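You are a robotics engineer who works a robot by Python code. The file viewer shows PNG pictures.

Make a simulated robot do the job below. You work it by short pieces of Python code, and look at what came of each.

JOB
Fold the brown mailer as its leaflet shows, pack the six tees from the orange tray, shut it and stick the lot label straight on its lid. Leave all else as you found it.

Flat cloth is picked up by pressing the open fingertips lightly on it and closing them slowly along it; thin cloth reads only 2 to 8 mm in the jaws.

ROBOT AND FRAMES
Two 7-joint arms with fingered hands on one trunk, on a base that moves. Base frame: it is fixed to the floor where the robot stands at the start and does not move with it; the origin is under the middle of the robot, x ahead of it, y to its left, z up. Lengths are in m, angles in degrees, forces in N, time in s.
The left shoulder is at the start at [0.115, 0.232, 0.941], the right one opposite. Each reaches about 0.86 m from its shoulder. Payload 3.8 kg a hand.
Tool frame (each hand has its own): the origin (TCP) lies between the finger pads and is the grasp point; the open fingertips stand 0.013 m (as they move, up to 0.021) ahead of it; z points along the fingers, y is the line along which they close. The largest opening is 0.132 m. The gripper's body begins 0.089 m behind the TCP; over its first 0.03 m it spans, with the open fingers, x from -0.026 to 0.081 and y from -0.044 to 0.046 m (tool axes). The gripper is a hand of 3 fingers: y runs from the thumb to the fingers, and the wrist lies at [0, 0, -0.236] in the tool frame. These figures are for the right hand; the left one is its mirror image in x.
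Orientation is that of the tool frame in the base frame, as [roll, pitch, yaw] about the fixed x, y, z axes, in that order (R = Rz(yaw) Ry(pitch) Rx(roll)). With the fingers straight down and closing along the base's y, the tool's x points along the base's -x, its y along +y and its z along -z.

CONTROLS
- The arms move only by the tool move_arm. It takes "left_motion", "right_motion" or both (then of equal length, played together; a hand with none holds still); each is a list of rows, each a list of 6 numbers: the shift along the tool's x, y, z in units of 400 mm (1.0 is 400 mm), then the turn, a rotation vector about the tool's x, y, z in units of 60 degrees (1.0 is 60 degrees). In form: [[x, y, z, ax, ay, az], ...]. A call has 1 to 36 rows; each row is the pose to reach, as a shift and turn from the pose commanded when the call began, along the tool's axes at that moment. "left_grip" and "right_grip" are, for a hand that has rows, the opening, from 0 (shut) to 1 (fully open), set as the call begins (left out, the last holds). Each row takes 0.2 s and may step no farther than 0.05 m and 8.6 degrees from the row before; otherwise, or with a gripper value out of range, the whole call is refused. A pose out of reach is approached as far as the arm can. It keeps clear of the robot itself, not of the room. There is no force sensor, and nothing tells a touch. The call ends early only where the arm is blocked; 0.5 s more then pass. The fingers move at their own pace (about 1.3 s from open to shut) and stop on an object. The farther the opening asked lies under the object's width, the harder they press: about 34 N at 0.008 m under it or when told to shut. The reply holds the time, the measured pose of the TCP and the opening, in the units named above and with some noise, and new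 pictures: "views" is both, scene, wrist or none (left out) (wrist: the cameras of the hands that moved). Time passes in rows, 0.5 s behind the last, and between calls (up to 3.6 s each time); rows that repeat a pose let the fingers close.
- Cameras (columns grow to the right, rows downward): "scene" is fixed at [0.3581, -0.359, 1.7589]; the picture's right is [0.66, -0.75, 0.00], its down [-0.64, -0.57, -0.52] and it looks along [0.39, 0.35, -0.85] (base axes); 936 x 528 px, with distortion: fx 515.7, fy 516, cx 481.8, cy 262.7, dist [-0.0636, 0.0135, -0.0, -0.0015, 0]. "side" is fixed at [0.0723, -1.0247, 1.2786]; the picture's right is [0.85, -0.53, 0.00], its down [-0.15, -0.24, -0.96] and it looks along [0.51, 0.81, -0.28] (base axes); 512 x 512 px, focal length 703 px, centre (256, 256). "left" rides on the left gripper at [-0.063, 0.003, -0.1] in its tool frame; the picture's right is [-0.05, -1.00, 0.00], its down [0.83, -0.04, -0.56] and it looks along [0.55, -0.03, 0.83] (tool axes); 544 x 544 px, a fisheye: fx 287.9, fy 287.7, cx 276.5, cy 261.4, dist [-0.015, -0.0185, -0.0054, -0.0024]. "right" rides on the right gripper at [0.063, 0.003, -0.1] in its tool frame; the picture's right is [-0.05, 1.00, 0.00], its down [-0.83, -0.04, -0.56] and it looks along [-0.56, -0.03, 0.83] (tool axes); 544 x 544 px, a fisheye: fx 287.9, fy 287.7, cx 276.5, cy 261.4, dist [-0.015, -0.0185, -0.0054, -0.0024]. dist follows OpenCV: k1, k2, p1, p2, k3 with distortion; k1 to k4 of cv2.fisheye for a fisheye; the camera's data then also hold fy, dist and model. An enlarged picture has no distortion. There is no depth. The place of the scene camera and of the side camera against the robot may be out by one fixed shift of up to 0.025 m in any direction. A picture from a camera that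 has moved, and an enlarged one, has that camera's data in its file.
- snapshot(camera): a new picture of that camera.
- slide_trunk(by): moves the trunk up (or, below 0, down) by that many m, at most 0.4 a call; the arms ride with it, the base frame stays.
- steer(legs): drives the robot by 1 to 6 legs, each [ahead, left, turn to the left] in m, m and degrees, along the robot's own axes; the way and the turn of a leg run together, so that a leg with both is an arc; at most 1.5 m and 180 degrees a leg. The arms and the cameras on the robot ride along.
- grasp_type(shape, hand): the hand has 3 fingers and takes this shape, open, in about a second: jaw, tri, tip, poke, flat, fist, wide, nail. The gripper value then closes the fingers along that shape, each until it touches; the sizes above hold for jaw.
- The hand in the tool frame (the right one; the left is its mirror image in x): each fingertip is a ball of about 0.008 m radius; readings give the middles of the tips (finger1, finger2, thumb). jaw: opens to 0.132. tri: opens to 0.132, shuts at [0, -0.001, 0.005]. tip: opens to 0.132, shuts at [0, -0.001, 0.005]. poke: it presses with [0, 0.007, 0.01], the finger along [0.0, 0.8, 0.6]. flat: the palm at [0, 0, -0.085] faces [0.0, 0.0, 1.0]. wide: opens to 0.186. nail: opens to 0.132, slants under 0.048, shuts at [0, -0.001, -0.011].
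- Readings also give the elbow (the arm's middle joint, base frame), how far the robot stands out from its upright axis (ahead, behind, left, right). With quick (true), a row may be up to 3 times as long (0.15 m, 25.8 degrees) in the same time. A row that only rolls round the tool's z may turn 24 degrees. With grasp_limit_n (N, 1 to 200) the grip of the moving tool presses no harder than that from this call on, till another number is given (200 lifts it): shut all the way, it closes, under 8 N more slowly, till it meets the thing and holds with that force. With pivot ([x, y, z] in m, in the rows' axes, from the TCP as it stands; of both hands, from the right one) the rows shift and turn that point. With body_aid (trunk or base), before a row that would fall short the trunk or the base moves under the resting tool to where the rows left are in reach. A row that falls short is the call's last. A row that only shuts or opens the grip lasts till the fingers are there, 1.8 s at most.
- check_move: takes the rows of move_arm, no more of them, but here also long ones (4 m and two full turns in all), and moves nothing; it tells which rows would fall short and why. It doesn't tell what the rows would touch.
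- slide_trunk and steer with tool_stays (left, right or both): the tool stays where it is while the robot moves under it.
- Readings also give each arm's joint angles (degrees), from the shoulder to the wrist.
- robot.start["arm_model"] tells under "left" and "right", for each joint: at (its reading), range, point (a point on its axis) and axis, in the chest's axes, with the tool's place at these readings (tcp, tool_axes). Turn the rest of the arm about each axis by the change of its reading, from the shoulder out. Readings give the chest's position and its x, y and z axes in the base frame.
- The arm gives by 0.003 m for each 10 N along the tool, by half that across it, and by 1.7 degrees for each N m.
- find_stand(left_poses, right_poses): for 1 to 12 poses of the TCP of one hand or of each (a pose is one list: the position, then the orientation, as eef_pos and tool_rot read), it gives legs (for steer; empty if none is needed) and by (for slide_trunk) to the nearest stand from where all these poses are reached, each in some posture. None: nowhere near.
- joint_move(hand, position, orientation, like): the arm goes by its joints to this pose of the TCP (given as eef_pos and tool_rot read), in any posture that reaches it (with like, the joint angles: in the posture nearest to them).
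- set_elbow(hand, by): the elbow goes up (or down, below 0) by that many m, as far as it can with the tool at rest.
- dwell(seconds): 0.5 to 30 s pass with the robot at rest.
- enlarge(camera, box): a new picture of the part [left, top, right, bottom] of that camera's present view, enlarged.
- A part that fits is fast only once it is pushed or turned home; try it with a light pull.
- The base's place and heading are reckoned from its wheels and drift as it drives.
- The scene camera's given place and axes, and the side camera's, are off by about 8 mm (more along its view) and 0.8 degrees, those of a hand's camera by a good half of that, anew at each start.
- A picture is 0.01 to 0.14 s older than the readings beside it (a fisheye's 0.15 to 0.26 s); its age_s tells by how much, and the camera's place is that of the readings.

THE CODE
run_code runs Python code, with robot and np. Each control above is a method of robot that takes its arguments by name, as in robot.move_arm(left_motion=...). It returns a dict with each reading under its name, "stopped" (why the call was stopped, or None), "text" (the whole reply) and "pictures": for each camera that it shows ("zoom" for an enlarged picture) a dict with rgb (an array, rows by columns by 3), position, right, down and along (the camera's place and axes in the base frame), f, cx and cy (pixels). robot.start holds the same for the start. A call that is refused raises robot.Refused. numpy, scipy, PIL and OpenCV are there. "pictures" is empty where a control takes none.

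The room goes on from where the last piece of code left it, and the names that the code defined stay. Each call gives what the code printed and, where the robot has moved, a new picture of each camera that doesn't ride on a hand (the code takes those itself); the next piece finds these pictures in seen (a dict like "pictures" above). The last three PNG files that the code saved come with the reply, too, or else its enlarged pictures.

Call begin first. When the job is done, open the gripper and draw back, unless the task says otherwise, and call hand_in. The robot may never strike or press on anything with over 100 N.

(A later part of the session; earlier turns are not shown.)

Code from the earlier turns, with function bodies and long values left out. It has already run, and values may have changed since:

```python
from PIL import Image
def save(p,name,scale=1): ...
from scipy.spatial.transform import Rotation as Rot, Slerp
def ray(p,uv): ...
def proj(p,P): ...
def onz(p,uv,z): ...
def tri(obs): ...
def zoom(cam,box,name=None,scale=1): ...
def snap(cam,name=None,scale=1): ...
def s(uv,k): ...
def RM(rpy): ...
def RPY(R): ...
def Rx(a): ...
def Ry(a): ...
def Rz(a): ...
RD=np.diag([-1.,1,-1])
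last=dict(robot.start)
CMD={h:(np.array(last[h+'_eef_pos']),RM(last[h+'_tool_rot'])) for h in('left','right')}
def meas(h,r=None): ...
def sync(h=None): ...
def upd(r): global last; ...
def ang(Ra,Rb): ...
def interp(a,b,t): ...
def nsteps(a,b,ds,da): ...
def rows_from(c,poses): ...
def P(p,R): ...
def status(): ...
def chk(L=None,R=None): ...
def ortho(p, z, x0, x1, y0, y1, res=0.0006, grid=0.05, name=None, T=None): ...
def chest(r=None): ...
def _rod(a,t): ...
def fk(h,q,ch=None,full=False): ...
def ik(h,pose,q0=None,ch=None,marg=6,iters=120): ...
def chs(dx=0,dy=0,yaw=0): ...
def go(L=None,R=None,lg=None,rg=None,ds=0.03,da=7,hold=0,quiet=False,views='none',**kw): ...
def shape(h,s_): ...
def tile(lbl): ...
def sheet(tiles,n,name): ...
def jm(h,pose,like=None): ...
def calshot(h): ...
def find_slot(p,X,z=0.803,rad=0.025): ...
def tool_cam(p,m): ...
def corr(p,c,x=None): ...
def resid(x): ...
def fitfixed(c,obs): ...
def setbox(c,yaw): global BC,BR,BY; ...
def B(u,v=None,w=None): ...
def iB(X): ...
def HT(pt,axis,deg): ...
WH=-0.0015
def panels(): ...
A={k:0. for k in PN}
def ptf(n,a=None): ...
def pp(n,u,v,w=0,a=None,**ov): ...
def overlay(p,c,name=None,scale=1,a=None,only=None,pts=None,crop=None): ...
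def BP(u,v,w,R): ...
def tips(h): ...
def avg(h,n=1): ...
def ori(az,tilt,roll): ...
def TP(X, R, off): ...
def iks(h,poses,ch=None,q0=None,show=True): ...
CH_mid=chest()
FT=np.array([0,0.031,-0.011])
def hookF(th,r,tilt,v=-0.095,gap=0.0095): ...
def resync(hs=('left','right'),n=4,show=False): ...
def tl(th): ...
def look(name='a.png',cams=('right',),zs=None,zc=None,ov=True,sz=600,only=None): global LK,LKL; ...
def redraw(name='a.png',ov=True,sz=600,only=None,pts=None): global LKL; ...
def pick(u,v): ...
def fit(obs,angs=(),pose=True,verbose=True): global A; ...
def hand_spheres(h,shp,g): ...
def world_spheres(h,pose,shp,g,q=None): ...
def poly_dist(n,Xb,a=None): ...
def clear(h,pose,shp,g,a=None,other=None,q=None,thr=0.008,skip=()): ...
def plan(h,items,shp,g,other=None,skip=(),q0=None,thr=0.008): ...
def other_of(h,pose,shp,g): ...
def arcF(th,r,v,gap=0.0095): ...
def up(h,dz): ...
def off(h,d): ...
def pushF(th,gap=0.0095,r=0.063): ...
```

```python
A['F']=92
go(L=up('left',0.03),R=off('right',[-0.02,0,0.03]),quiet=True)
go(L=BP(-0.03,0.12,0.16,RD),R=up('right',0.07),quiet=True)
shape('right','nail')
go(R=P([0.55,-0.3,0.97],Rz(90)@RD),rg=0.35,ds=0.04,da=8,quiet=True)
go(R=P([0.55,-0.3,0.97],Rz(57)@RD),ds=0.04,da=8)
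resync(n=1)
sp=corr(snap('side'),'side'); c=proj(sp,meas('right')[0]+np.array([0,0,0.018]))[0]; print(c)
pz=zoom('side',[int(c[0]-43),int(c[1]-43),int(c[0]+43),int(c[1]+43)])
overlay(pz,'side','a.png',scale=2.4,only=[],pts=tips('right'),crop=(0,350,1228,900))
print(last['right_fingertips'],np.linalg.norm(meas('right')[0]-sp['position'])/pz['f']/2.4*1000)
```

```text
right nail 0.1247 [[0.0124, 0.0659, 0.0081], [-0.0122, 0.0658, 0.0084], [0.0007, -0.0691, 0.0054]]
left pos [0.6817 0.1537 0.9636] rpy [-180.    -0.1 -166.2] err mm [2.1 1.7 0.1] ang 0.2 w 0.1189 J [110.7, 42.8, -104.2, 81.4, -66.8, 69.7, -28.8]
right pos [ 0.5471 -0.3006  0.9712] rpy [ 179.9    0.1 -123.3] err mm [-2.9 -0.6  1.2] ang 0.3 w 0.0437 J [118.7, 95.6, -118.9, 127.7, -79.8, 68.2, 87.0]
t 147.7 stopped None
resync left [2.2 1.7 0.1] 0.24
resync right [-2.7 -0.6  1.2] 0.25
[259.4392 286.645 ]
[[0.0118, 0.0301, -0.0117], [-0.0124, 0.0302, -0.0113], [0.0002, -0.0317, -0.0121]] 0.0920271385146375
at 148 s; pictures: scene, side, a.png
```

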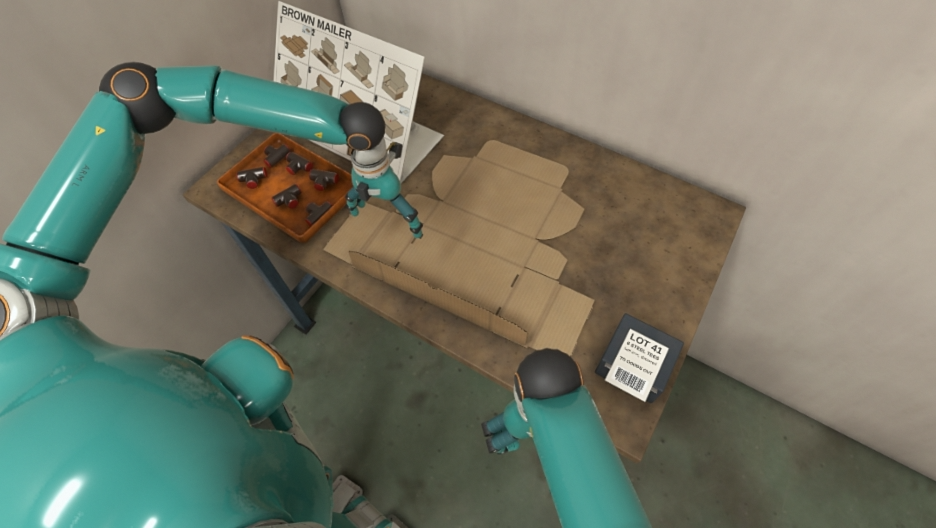

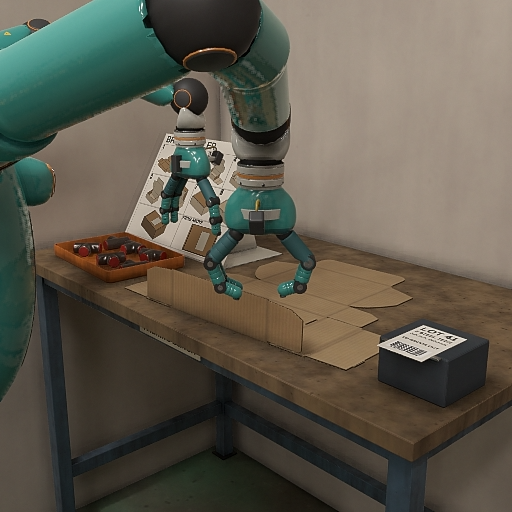

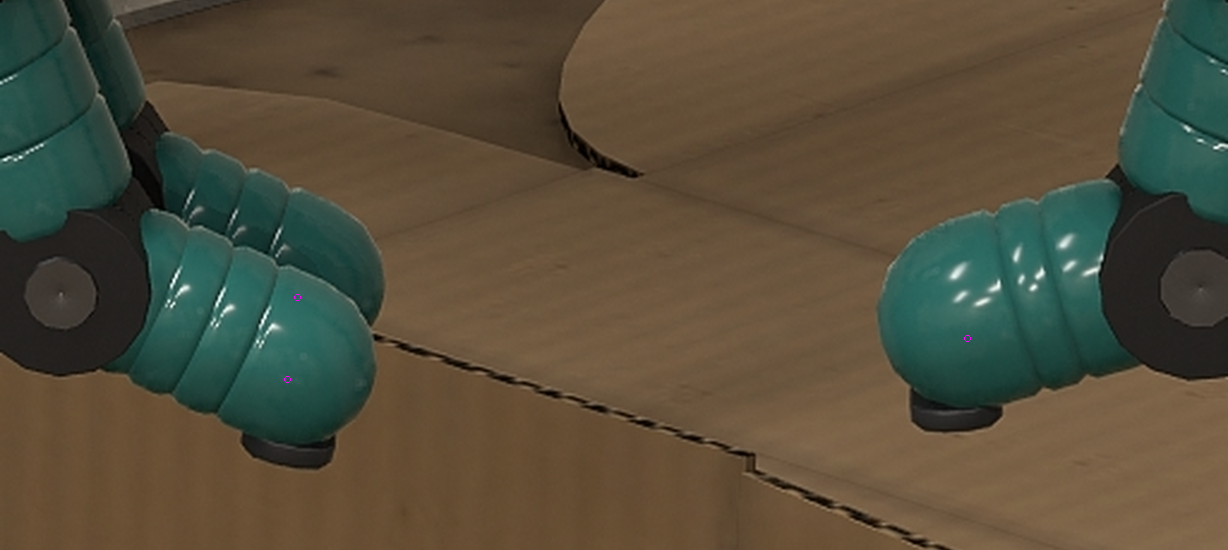

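```python
CH_hi=chest()
BC_now,BY_now=BC.copy(),BY
setbox([0.6353,0.0248,0.8035],10)
def arcK(th,r,v,gap=0.0095):
    t=np.radians(th); return np.array([0.081,v,WH])+r*np.array([np.cos(t),0,np.sin(t)])+gap*np.array([np.sin(t),0,-np.cos(t)])
def hookK(th,depth=0.016,gap=0.0105,al=30,lag=0,psi=-32):
    e=np.array([0.215,-0.177])+depth*np.array([0.53,0.85])
    return TP(arcK(th,e[0]-0.081,e[1],gap),Ry(-(th-lag))@Rz(psi)@Rx(al)@Rz(180)@RD,FT)
def ikch(h,poses,ch,q0):
    q=q0
    for ps in poses:
        q,e,an,mg=ik(h,ps,q0=q,ch=ch); print('  ',np.round(q).astype(int),'e%.3f m%d'%(e,mg))
for nm,ch in(('mid',CH_mid),('hi',CH_hi)):
    print(nm)
    ikch('left',[BP(-0.081,0.04,0.055,Rz(90)@RD),BP(0.02,0,0.01,RD)],ch,[110,40,-100,80,-70,70,-100])
    ikch('right',[hookK(5),hookK(40,al=40,lag=20),hookK(70,al=50,lag=35),hookK(100,al=55,lag=50)],ch,[110,40,-100,80,-70,70,0])
setbox(BC_now,BY_now)
```

```text
mid
   [124  45 -87 120 -82  77 104] e0.000 m23
   [119  36 -89  94 -84  77  -4] e0.000 m37
   [100  55 -74  66 -76  52 -35] e0.000 m62
   [ 93  72 -67  95 -87  32 -27] e0.000 m48
   [  63   79  -37  115 -104   18  -24] e0.000 m28
   [  29   62   -4  127 -102   19  -54] e0.000 m15
hi
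   [ 96  34 -94 105 -93  69  94] e0.000 m38
   [ 91  21 -92  71 -89  69 -18] e0.000 m43
   [ 80  20 -83  11 -50  52 -72] e0.006 m7
   [ 73  52 -74  70 -68  25 -55] e0.000 m66
   [ 51  61 -54  94 -69  10 -72] e0.000 m49
   [  18   42  -14  105  -76   25 -100] e0.000 m37
at 148 s; pictures: none, as the robot has not moved
```

```python
go(R=P([0.66,-0.25,1.02],Rz(130)@RD),L=BP(-0.081,0.04,0.13,Rz(90)@RD),lg=0.35,ds=0.04,da=8,quiet=True)
r=upd(robot.slide_trunk(by=-0.09,tool_stays='both')); print(r['stopped'],r['chest position'])
resync(n=2)
go(L=BP(-0.0805,0.04,0.056,Rz(90)@RD),ds=0.02,hold=1)
look(cams=('left',),zs=[120,220,320,420])
```

```text
None [0.2138, -0.0, 1.0908]
resync left [-1.5 -1.9  1.2] 0.10
resync right [ 0.6 -1.   0.6] 0.30
left pos [0.6499 0.062  0.8577] rpy [179.9   0.  -76. ] err mm [-0.  -0.2 -1.8] ang 0.1 w 0.0459 J [139.6, 39.0, -114.9, 98.4, -63.0, 58.1, 81.1]
right pos [ 0.6607 -0.251   1.0203] rpy [-179.9   -0.2  -49.8] err mm [ 0.1  0.  -0.3] ang 0.0 w 0.0437 J [139.9, 90.5, -97.3, 109.7, -66.1, 92.5, 12.2]
t 156.9 stopped None
at 157 s; pictures: scene, side, a.png
```

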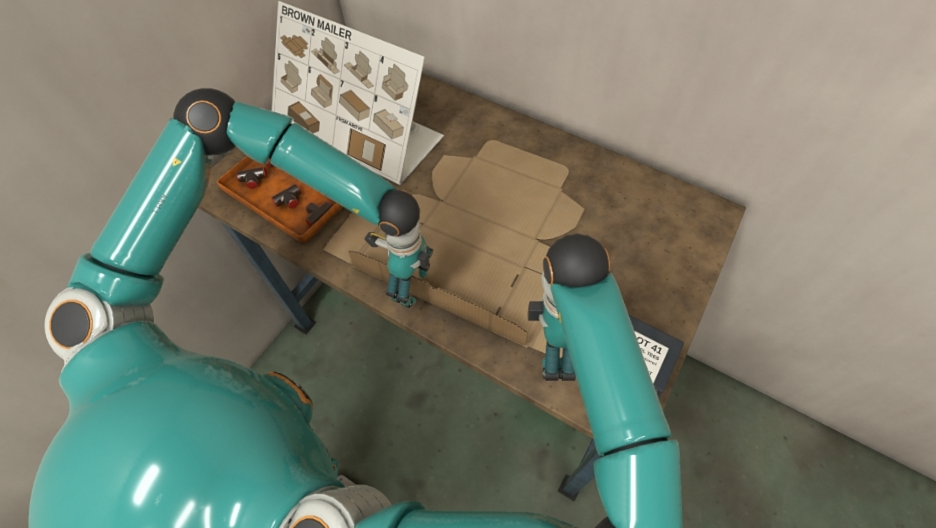

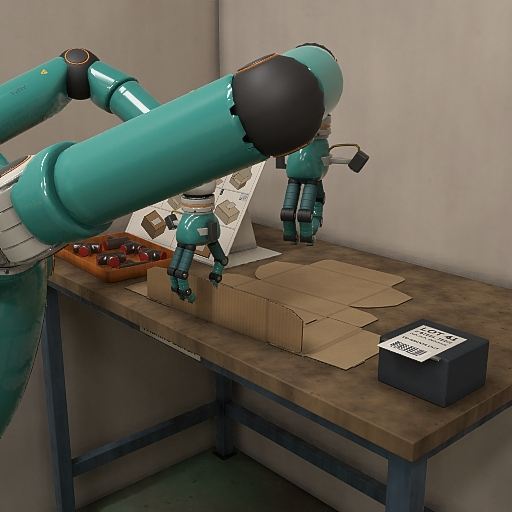

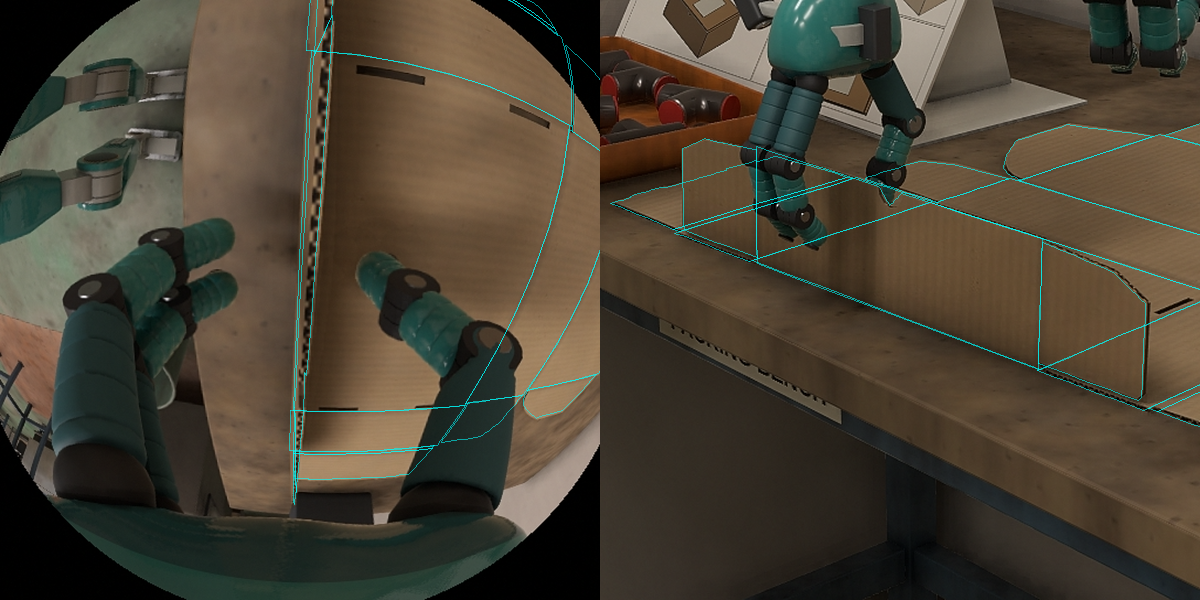

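```python
go(L=off('left',[0.001,0,0]),lg=0,hold=6,grasp_limit_n=15)
print(last['left_fingertips'])
def rel(h): return iB(CMD[h][0]),BR.T@CMD[h][1]
rl=rel('left')
setbox([0.6353,0.0248,0.8035],10)
go(L=BP(*rl[0],rl[1]),ds=0.01,hold=1)
look(cams=('left',),zs=[90,230,370,420],zc=[290,140,590,420])
```

```text
left pos [0.6489 0.0624 0.8585] rpy [179.9   0.  -76. ] err mm [-2. -0. -1.] ang 0.1 w 0.0 J [139.6, 39.1, -114.9, 98.2, -63.0, 58.2, 80.9]
right pos [ 0.6606 -0.251   1.0202] rpy [-179.9   -0.2  -49.8] err mm [ 0.   0.  -0.4] ang 0.0 w 0.0437 J [139.8, 90.5, -97.3, 109.7, -66.1, 92.5, 12.2]
t 158.8 stopped None
[[-0.012, 0.0068, 0.0054], [0.0115, 0.0068, 0.0062], [-0.0003, -0.0105, 0.0037]]
left pos [0.549  0.0501 0.858 ] rpy [-179.8   -0.1  -79.9] err mm [-1.1 -0.3 -1.5] ang 0.2 w 0.0 J [147.2, 39.5, -116.4, 119.1, -68.5, 50.2, 96.7]
right pos [ 0.6606 -0.251   1.0202] rpy [-179.9   -0.2  -49.8] err mm [ 0.   0.  -0.4] ang 0.0 w 0.0437 J [140.0, 90.5, -97.2, 109.7, -66.0, 92.7, 12.2]
t 161.4 stopped None
at 161 s; pictures: scene, side
```

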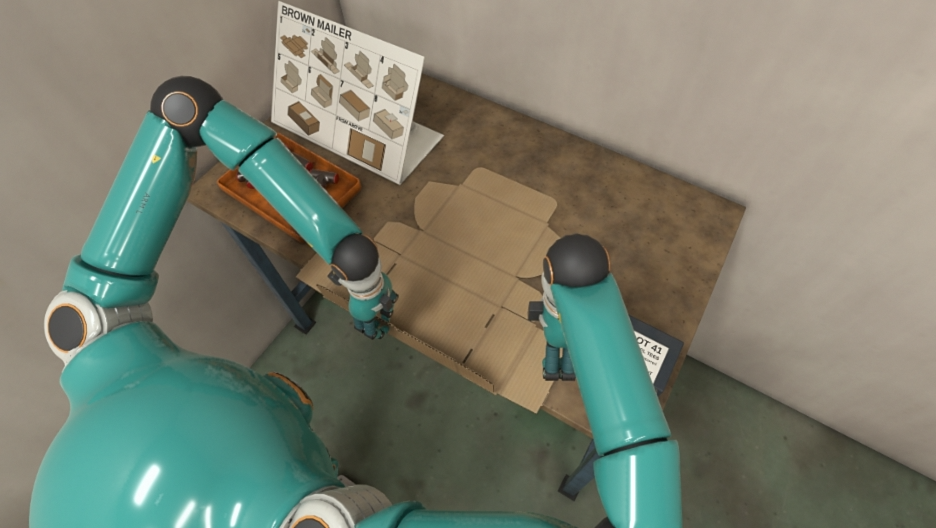

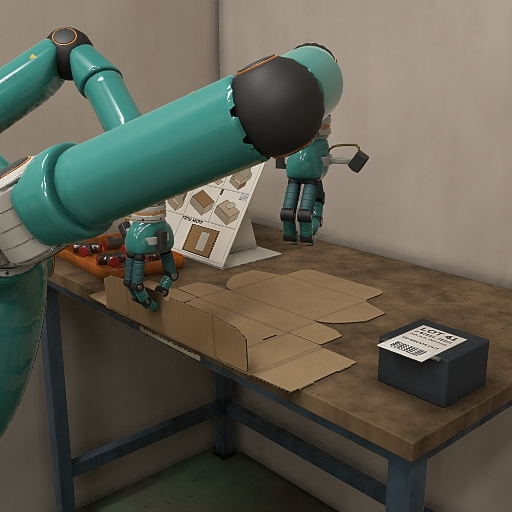

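```python
def redraw(name='a.png',ov=True,sz=600,only=None,pts=None):
    global LKL; LKL=[]; T=[]; x=0
    if len(LK)>3: sz=min(sz,470)
    for c,p in LK.items():
        k=sz/p['rgb'].shape[0]; t=overlay(p,c,scale=k,only=only if ov else [],pts=pts)
        if c=='scene':
            x0=int(t.width*(0.16 if len(LK)<4 else 0.2)); t=t.crop((x0,0,t.width-x0,t.height))
        else: x0=0
        T.append(t); LKL.append((c,p,x-x0,k,x,x+t.width)); x+=t.width
    S=Image.new('RGB',(x,max(t.height for t in T))); x=0
    for t in T: S.paste(t,(x,0)); x+=t.width
    S.save(name)
redraw()
```

```text
at 161 s; pictures: a.png
```

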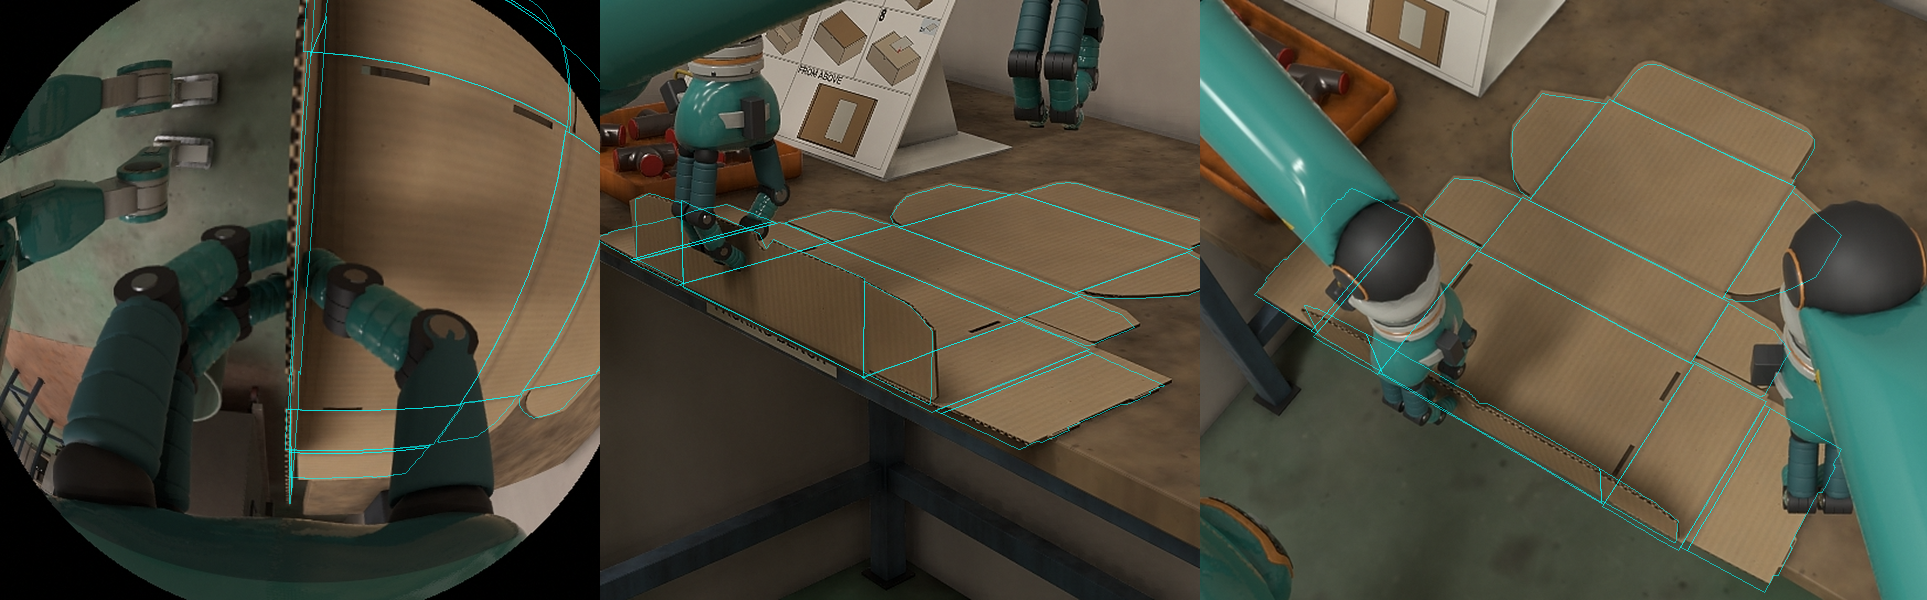

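```python
fit([(pick(1670,386),'base',.0435,-.1217),(pick(1624,460),'base',-.0435,-.1217),(pick(1543,91),'DL',.289,.186),(pick(1773,584),'IR',-.076,-.289),(pick(1258,290),'IL',-.076,.289),(pick(985,327),'base',.0435,-.1217)])
def hk(depth,w,al=30):
    e=np.array([0.215,-0.177])+depth*np.array([0.53,0.85])
    return TP([e[0],e[1],w],Rz(-32)@Rx(al)@Rz(180)@RD,FT)
print(clear('right',hk(-0.03,0.011),'nail',0.35,thr=0.02))
go(R=[hk(-0.035,0.08),hk(-0.035,0.03)],quiet=True)
def rotabout(pose,pt,axis,deg):
    Rw=Rot.from_rotvec(BR@np.array(axis,float)*np.radians(deg)).as_matrix(); c=B(np.array(pt,float))
    return P(c+Rw@(pose[0]-c),Rw@pose[1])
L0p=CMD['left']
go(L=[rotabout(L0p,[-0.051,0,-0.003],[0,-1,0],a) for a in (3,6,9,12)],ds=0.005,da=2,hold=1)
look(cams=('right',),zs=[90,210,410,420],zc=[290,140,590,420])
```

```text
box [0.6417 0.0262 0.8035] yaw 10.5 {} res [-1.3  0.2 -0.3 -0.3 -0.2  1.4  2.3  0.5 -0.  -1.7 -0.4 -1. ]
['table/f+2 -3']
left pos [0.5361 0.0485 0.8518] rpy [-168.1   -0.1  -79.7] err mm [-2.6  0.2  0.8] ang 0.4 w 0.0001 J [151.9, 34.4, -118.2, 128.4, -87.8, 47.8, 121.0]
right pos [ 0.884  -0.1092  0.8368] rpy [-149.8    0.4  -21.7] err mm [-0.5  1.8 -2.7] ang 0.5 w 0.0437 J [106.7, 58.2, -88.9, 63.2, -58.0, 53.3, -44.3]
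t 166.3 stopped None
at 166 s; pictures: scene, side, a.png
```

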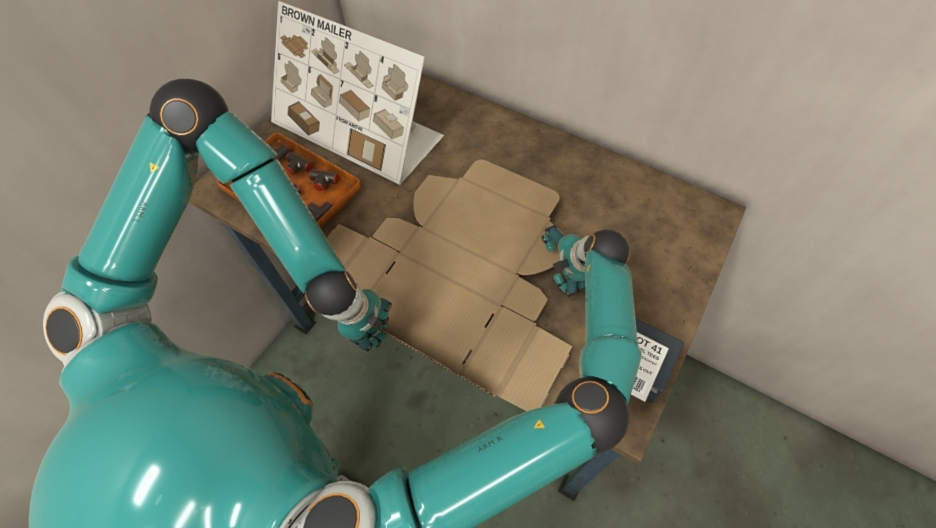

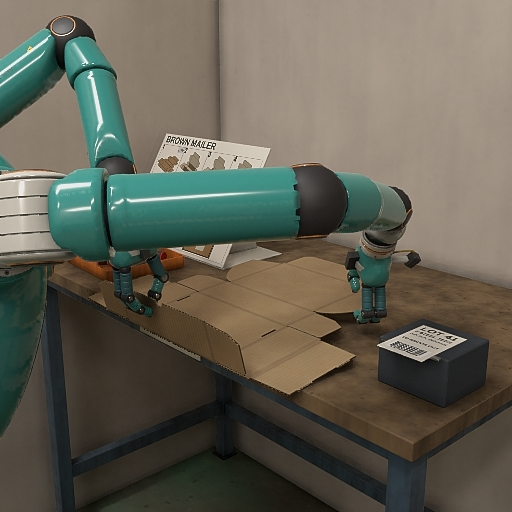

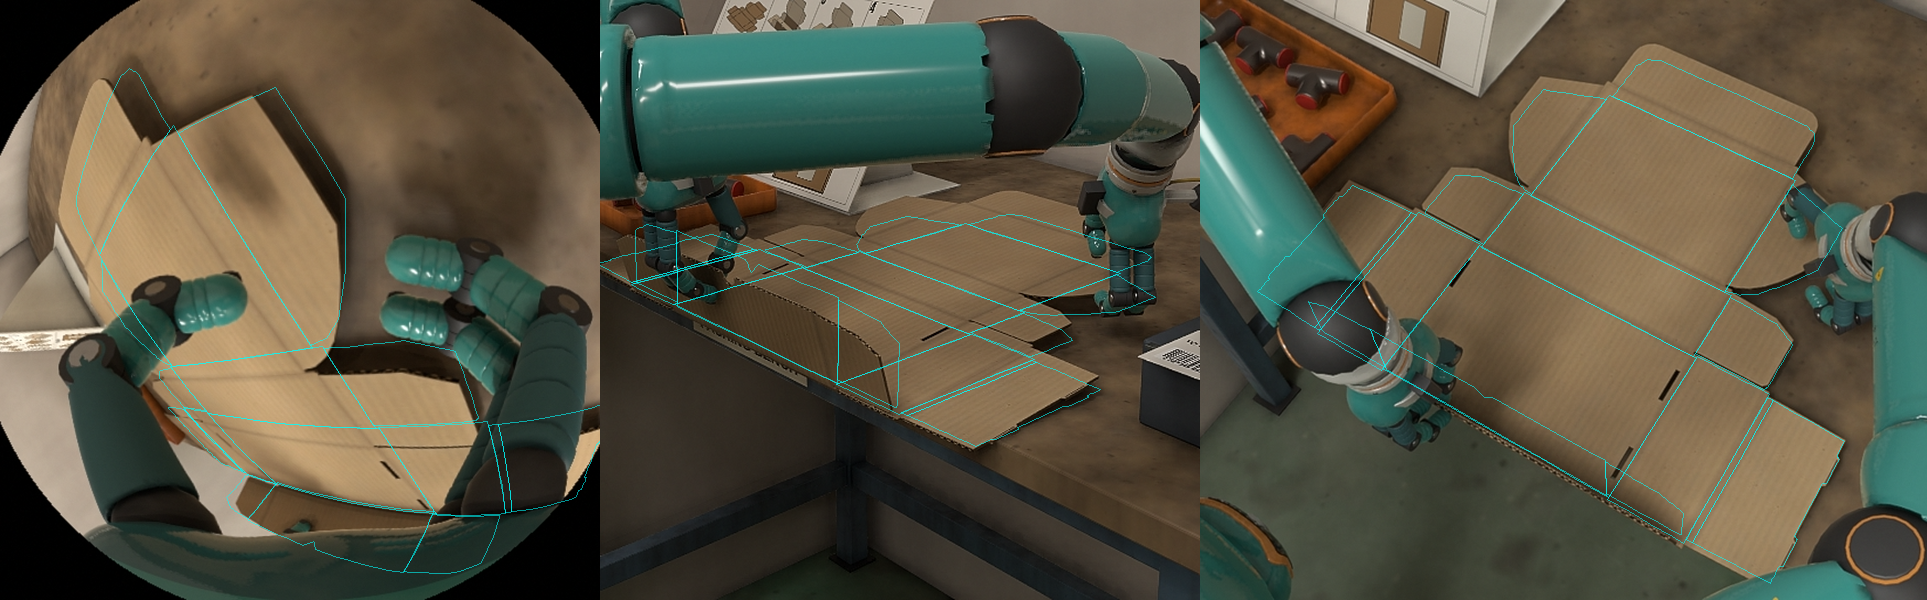

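```python
go(L=up('left',-0.005),ds=0.002,hold=2)
look(cams=('right',),zs=[250,230,400,380],zc=[460,180,600,330],ov=False)
```

```text
left pos [0.5374 0.0477 0.8466] rpy [-168.1   -0.1  -79.7] err mm [-1.3 -0.6  0.6] ang 0.4 w 0.0 J [151.4, 33.8, -118.4, 128.3, -88.6, 47.7, 121.7]
right pos [ 0.8839 -0.1089  0.837 ] rpy [-149.8    0.3  -21.7] err mm [-0.6  2.1 -2.5] ang 0.4 w 0.0438 J [106.7, 58.2, -88.9, 63.2, -58.0, 53.3, -44.3]
t 167.4 stopped None
at 167 s; pictures: scene, side, a.png
```

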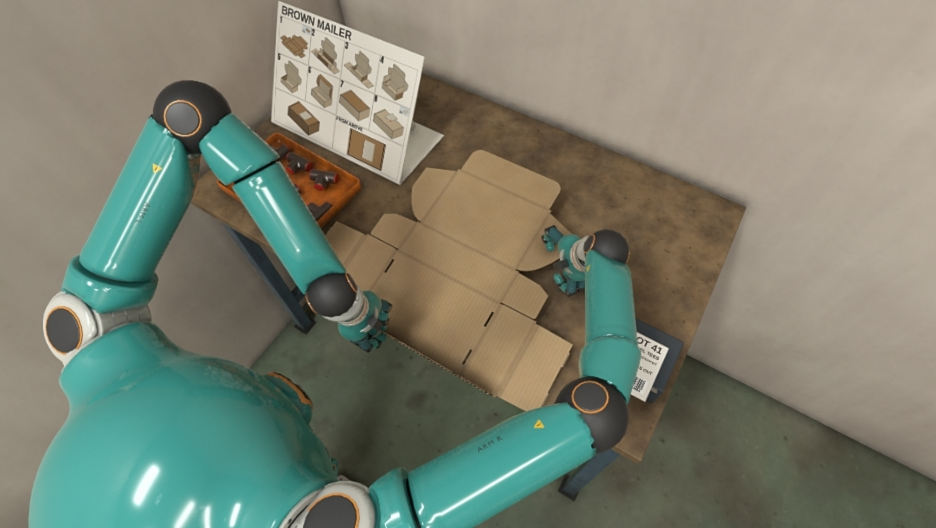

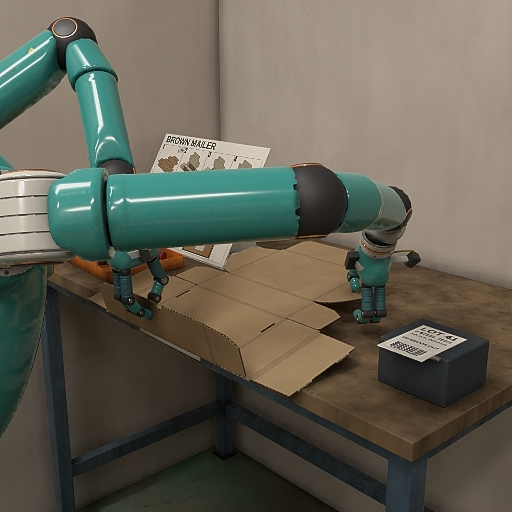

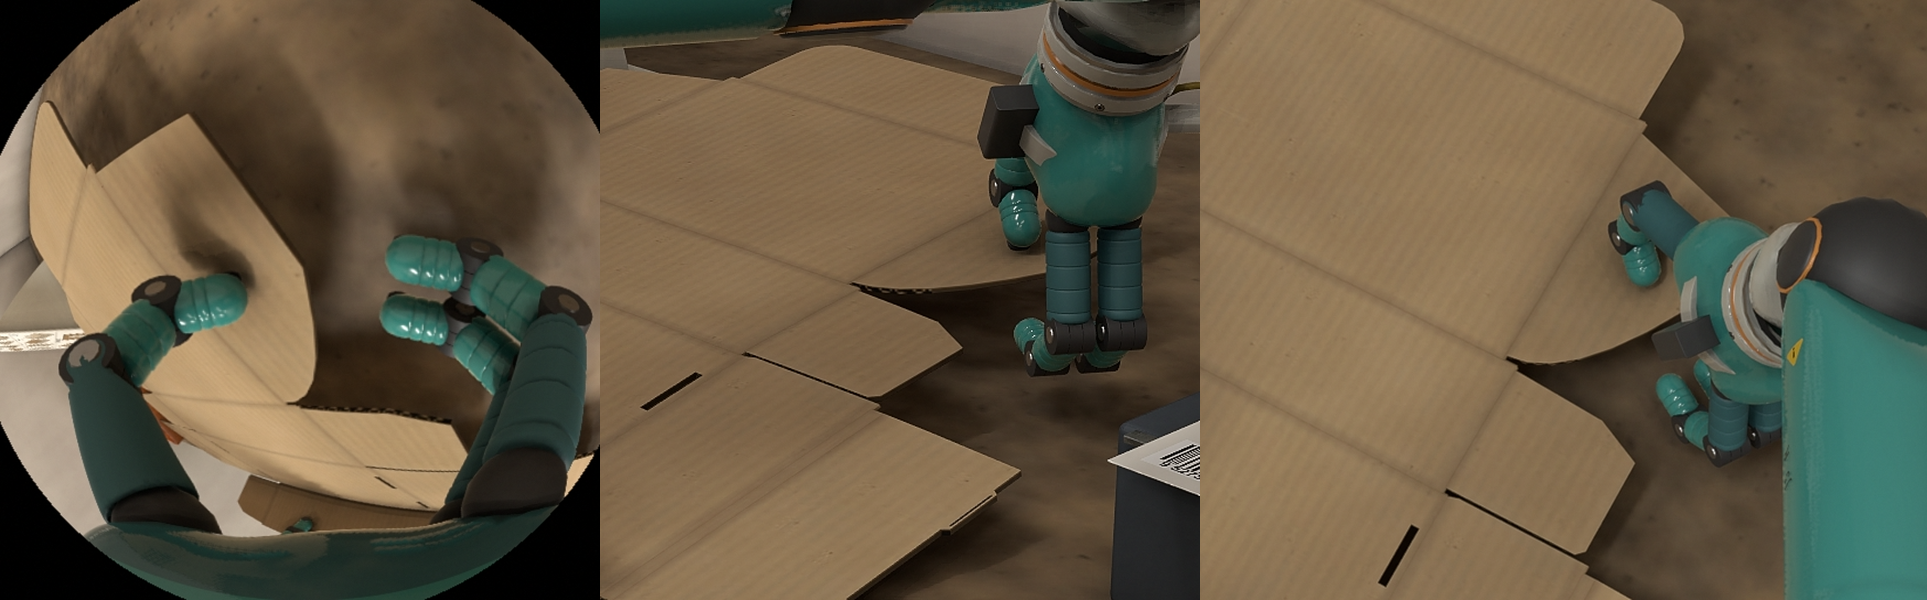

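```python
X1,r1=tri([pick(290,405),pick(852,286),pick(1507,357)]); X2,r2=tri([pick(88,166),pick(1646,124)])
print(iB(X1),r1,iB(X2),r2); print(iB(tips('right')))
e1=iB(X1); e2=iB(X2); d=(e2-e1)/np.linalg.norm(e2-e1)
E=e1+d*(0.215-0.162)+np.array([0,-0.06,0]); print(E)
du=E[0]-0.215; dv=E[1]+0.177
def hk2(depth,w):
    p=hk(depth,w); return P(p[0]+BR@np.array([du,dv,0]),p[1])
w=E[2]-0.017
go(R=[hk2(-0.02,w),hk2(0.02,w)],ds=0.01,hold=1)
look(cams=('right',),zs=[250,230,400,380],zc=[460,180,600,330],ov=False)
```

```text
[ 0.1528 -0.1207  0.0413] [0.0014 0.0008 0.0018] [ 0.31   -0.1193  0.0619] [0.0002 0.0002]
[[ 0.2063 -0.2104  0.0284]
 [ 0.1863 -0.1985  0.0279]
 [ 0.225  -0.1593  0.0599]]
[ 0.2053 -0.1802  0.0482]
left pos [0.5376 0.0477 0.8465] rpy [-168.1   -0.1  -79.7] err mm [-1.1 -0.6  0.5] ang 0.4 w 0.0 J [151.3, 33.8, -118.4, 128.2, -88.7, 47.7, 121.7]
right pos [ 0.8952 -0.0657  0.8401] rpy [-149.8    0.3  -21.7] err mm [-0.5 -1.  -0.5] ang 0.4 w 0.0438 J [108.4, 51.4, -88.8, 57.5, -58.9, 54.1, -42.0]
t 169.8 stopped None
at 170 s; pictures: scene, side, a.png
```

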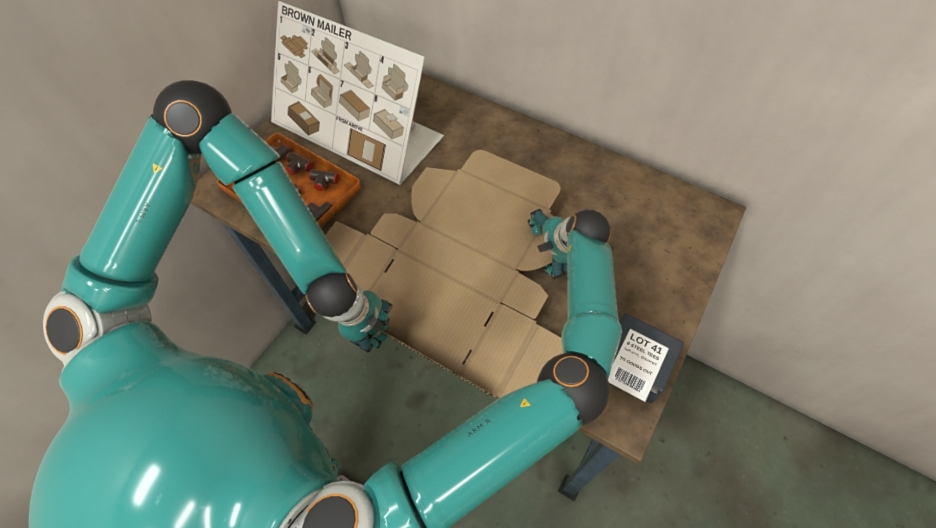

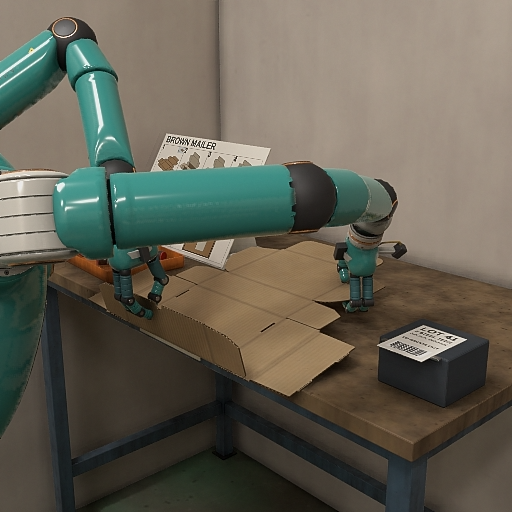

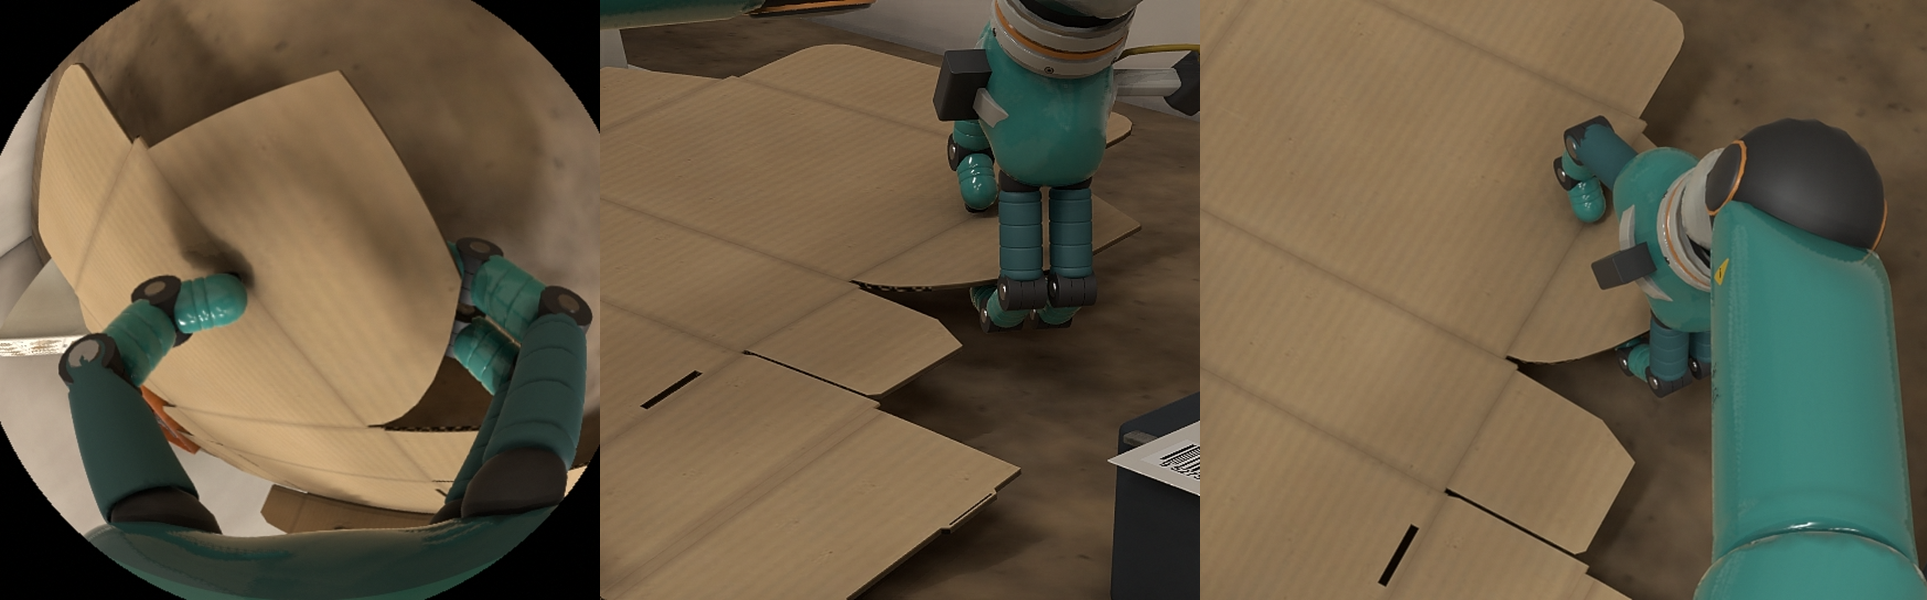

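```python
sh=BR@np.array([0.027,0,0])
Rp=CMD['right']
go(L=[P(L0p[0],L0p[1]),P(L0p[0]+sh,L0p[1])],R=[P(Rp[0]+BR@np.array([0.008,0.002,0]),Rp[1]),P(Rp[0]+sh+BR@np.array([0.005,0.002,0]),Rp[1])],ds=0.006,da=3,hold=1)
setbox(BC+BR@np.array([0.022,0,0]),BY)
go(lg=0.35,hold=2,quiet=True,grasp_limit_n=200)
go(L=up('left',0.075),quiet=True)
A['K']=17
look(cams=('right',),zs=[90,210,410,420],zc=[290,140,590,420])
```

```text
left pos [0.5759 0.0555 0.8588] rpy [-179.8   -0.4  -79.6] err mm [-0.7  0.2 -0.7] ang 0.6 w 0.0 J [143.8, 41.0, -114.8, 114.4, -68.4, 53.4, 92.0]
right pos [ 0.9253 -0.0563  0.8401] rpy [-149.7    0.3  -21.7] err mm [-1.5  0.6 -0.5] ang 0.5 w 0.0445 J [108.1, 42.5, -86.3, 40.1, -56.6, 59.8, -49.9]
t 172.8 stopped None
at 176 s; pictures: scene, side, a.png
```

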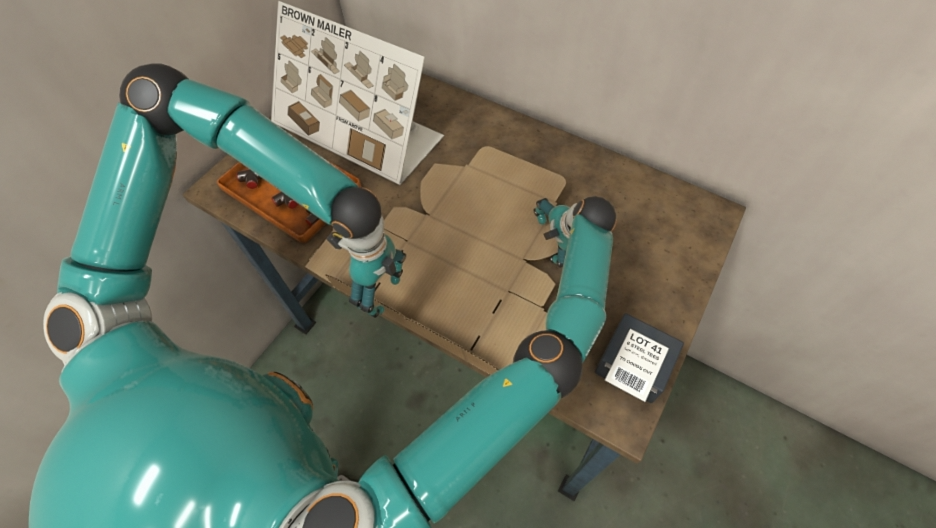

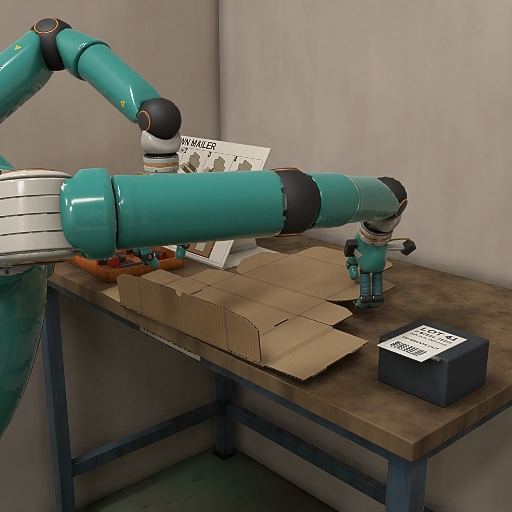

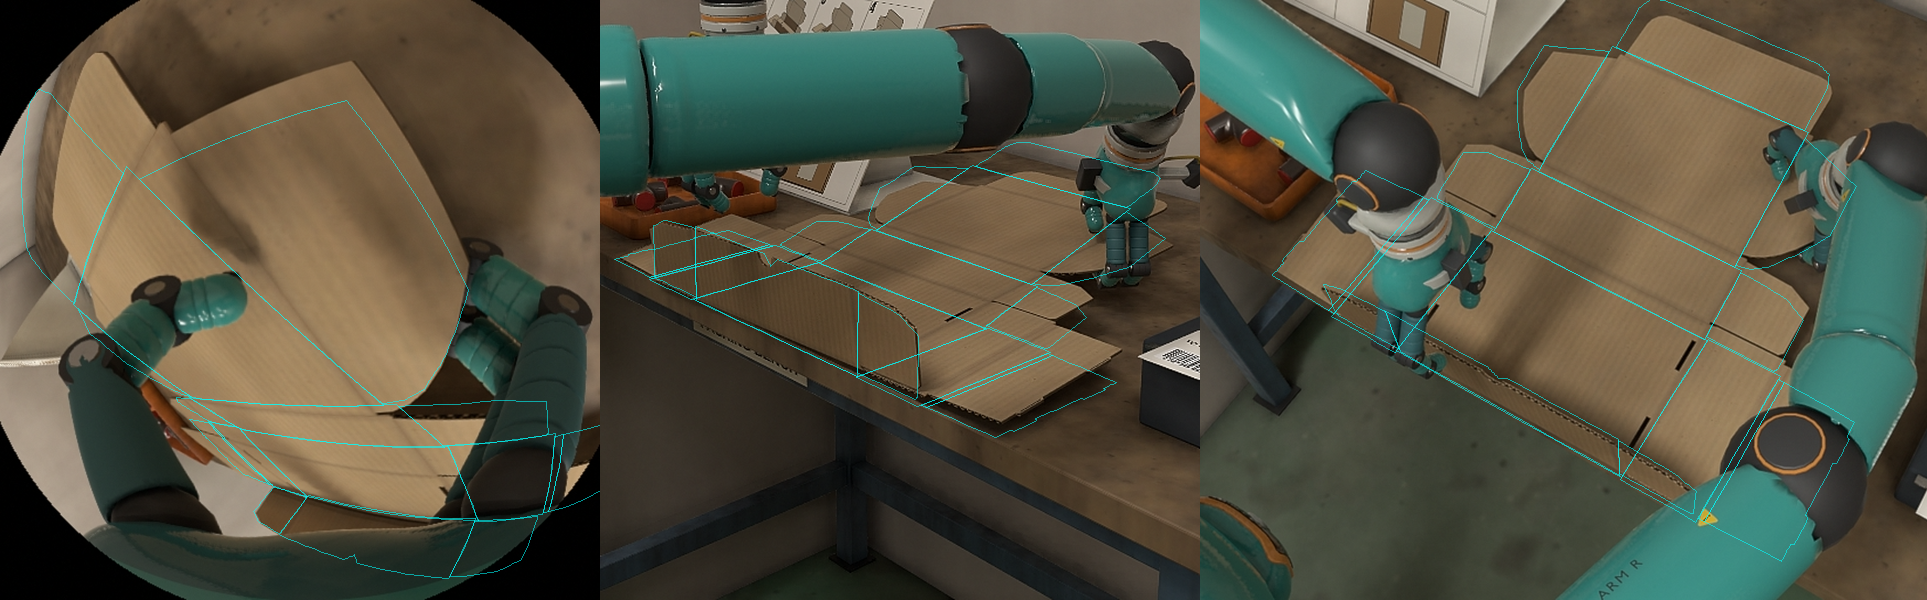

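```python
def holder(u,v,w,lean=22): return TP([u,v,w],Rx(-np.degrees((0.012*np.sin(np.radians(lean))+0.001)/0.137))@Ry(-lean)@Rz(180)@RD,[0,0,0.0045])
HL=holder(0.005,-0.03,0.008+0.00225-0.006)
ql=plan('left',[(holder(0.005,-0.03,0.0105),{'K':k}) for k in (20,110,120)],'jaw',0.9,skip=('base',))
oth=world_spheres('left',HL,'jaw',0.9,ql)
def hookK2(th,**k): return hookK(th,depth=0.02,al=np.interp(th,[15,60,100],[32,48,55]),lag=np.interp(th,[15,40,70,115],[12,18,33,52]),**k)
plan('right',[(hookK2(t),{'K':t}) for t in (15,30,50,70,90,105,115)],'nail',0.35,oth,thr=0.012)
print(iB(tips('right')))
```

```text
{'K': 20} [ 163    3 -146   99  -40   18  171] FAIL e0.013 a4 m0 ['F/cam 7', 'table/f-tip 3']
{'K': 110} [ 163    3 -146   99  -40   18  171] FAIL e0.013 a4 m0 ['F/cam 7', 'table/f-tip 3']
{'K': 120} [ 163    3 -146   99  -40   18  171] FAIL e0.013 a4 m0 ['F/cam 7', 'lid/wrist -4', 'tuck/wrist -22', 'table/f-tip 3']
{'K': 15} [101  47 -73  50 -70  57 -46]  m46 ['lid/thtip 7', 'DR/f-tip -1', 'table/f-2 10', 'OTHER fore/wrist 177']
{'K': 30} [ 95  59 -68  74 -78  41 -39]  m69 ['lid/thtip 10', 'DR/f-tip -2', 'OTHER blk/f+1 162']
{'K': 50} [ 88  71 -65  94 -84  22 -36]  m49 ['lid/thtip 12', 'DR/f-tip -3', 'OTHER blk/f+1 142']
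{'K': 70} [ 73  77 -51 107 -98  11 -32]  m35 ['lid/thtip 11', 'DR/f-tip -5', 'OTHER blk/f+1 128']
{'K': 90} [  43   66  -19  117 -100   14  -51]  m26 ['lid/thtip 9', 'DR/f-tip -6', 'OTHER th1/wrist 103']
{'K': 105} [ 49  83 -43 123 -94 -17 -58]  m20 ['lid/thtip 7', 'DR/f-tip -7', 'OTHER th1/wrist 77']
{'K': 115} [ 48  85 -49 125 -97 -28 -63]  m17 ['lid/th2 4', 'DR/f-2 -7', 'OTHER th2/wrist 62']
[[ 0.2346 -0.1663  0.0311]
 [ 0.2139 -0.1535  0.0305]
 [ 0.2534 -0.1153  0.0627]]
at 176 s; pictures: none, as the robot has not moved
```

```python
def holder(u,v,w,lean=22,yaw=-30): return TP([u,v,w],Rz(yaw)@Rx(-np.degrees((0.012*np.sin(np.radians(lean))+0.001)/0.137))@Ry(-lean)@Rz(180)@RD,[0,0,0.0045])
for yaw in (-20,-30,-40,-55):
    print(yaw)
    ql=plan('left',[(holder(0.0,-0.03,0.0105,24,yaw),{'K':k,'lid':l}) for k,l in ((110,7),(130,-15))],'jaw',0.9,skip=('base',))
```

```text
-20
{'K': 110, 'lid': 7} [ 162    8 -146  105  -55   10  163] FAIL e0.011 a4 m0 ['F/cam 5', 'tuck/fore 4', 'table/thtip 3']
{'K': 130, 'lid': -15} [ 162    8 -146  105  -55   10  163] FAIL e0.011 a4 m0 ['F/cam 5', 'lid/blk -6', 'tuck/fore -14', 'table/thtip 3']
-30
{'K': 110, 'lid': 7} [  90   34  -62  110 -127   88  155]  m16 ['F/cam -2', 'tuck/wrist -1', 'table/thtip 3']
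{'K': 130, 'lid': -15} [  90   34  -62  110 -127   88  155]  m16 ['F/cam -2', 'K/th1 4', 'lid/blk -11', 'tuck/wrist -21', 'DL/fore -0', 'table/thtip 3']
-40
{'K': 110, 'lid': 7} [  94   38  -66  110 -122   80  146]  m25 ['F/cam -6', 'lid/fore 4', 'tuck/wrist -10', 'DL/fore 8', 'table/thtip 3']
{'K': 130, 'lid': -15} [  93   38  -66  110 -122   80  146]  m25 ['F/cam -6', 'K/th1 -6', 'lid/wrist -15', 'tuck/wrist -31', 'DL/fore -4', 'table/thtip 3']
-55
{'K': 110, 'lid': 7} [ 100   43  -74  109 -111   67  130]  m34 ['F/f-1 -3', 'K/th1 6', 'lid/wrist -15', 'tuck/wrist -29', 'DL/fore -1', 'table/thtip 3']
{'K': 130, 'lid': -15} [  99   43  -72  109 -112   69  130]  m34 ['F/f-1 -3', 'K/th1 -11', 'lid/wrist -31', 'tuck/wrist -47', 'DL/fore -5', 'table/thtip 3']
at 176 s; pictures: none, as the robot has not moved
```

```python
RH=Rz(55)@RD
HL=BP(-0.008,-0.05,0.007,RH)
ql=plan('left',[(BP(-0.008,-0.05,0.013,RH),{'K':k,'lid':l}) for k,l in ((20,0),(88,8),(93,8))],'jaw',0.5,skip=('base',),thr=0.015)
oth=world_spheres('left',HL,'jaw',0.5,ql)
def hookK2(th,**k): return hookK(th,depth=0.02,al=np.interp(th,[15,60,100],[32,50,58]),lag=np.interp(th,[15,40,70,115],[12,15,25,45]),**k)
plan('right',[(hookK2(t),{'K':t}) for t in (15,30,50,70,85,95)],'nail',0.35,oth,thr=0.012)
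go(L=BP(-0.008,-0.05,0.12,RH),lg=0.5,quiet=True)
go(L=BP(-0.008,-0.05,0.03,RH),quiet=True)
go(L=HL,ds=0.006,hold=1)
look(cams=('right',),zs=[90,210,410,420],zc=[290,140,590,420])
```

```text
{'K': 20, 'lid': 0} [119  27 -90  83 -83  76  50]  m38 ['F/f+1 2', 'table/f+tip 3']
{'K': 88, 'lid': 8} [119  27 -90  83 -83  76  50]  m38 ['F/f+1 2', 'table/f+tip 3']
{'K': 93, 'lid': 8} [119  27 -90  83 -83  76  50]  m38 ['F/f+1 2', 'lid/wrist 8', 'tuck/wrist 2', 'table/f+tip 3']
{'K': 15} [101  47 -73  50 -70  57 -46]  m46 ['lid/thtip 7', 'DR/f-tip -1', 'table/f-2 10', 'OTHER fore/wrist 130']
{'K': 30} [ 94  60 -67  76 -78  39 -39]  m67 ['lid/thtip 11', 'DR/f-tip -1', 'OTHER blk/body 132']
{'K': 50} [ 85  72 -64  96 -85  15 -39]  m47 ['DR/f-tip -2', 'OTHER blk/body 105']
{'K': 70} [ 78  80 -65 108 -92  -6 -42]  m35 ['DR/f-tip -3', 'OTHER th1/wrist 70']
{'K': 85} [ 72  84 -65 114 -95 -19 -48]  m28 ['DR/f-tip -4', 'OTHER th1/wrist 45']
{'K': 95} [  69   85  -67  117 -100  -28  -50]  m26 ['DR/f-tip -5', 'OTHER th2/wrist 38']
left pos [ 0.6644 -0.0212  0.8163] rpy [ 179.8    0.1 -114.1] err mm [-0.2 -0.8  5.8] ang 0.4 w 0.0648 J [131.0, 25.2, -106.8, 83.0, -67.8, 63.2, 46.6]
right pos [ 0.9243 -0.0559  0.8394] rpy [-149.7    0.2  -21.7] err mm [-2.5  1.  -1.2] ang 0.4 w 0.0448 J [108.3, 42.8, -86.3, 40.7, -56.7, 59.5, -49.5]
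t 179.5 stopped None
at 180 s; pictures: scene, side, a.png
```

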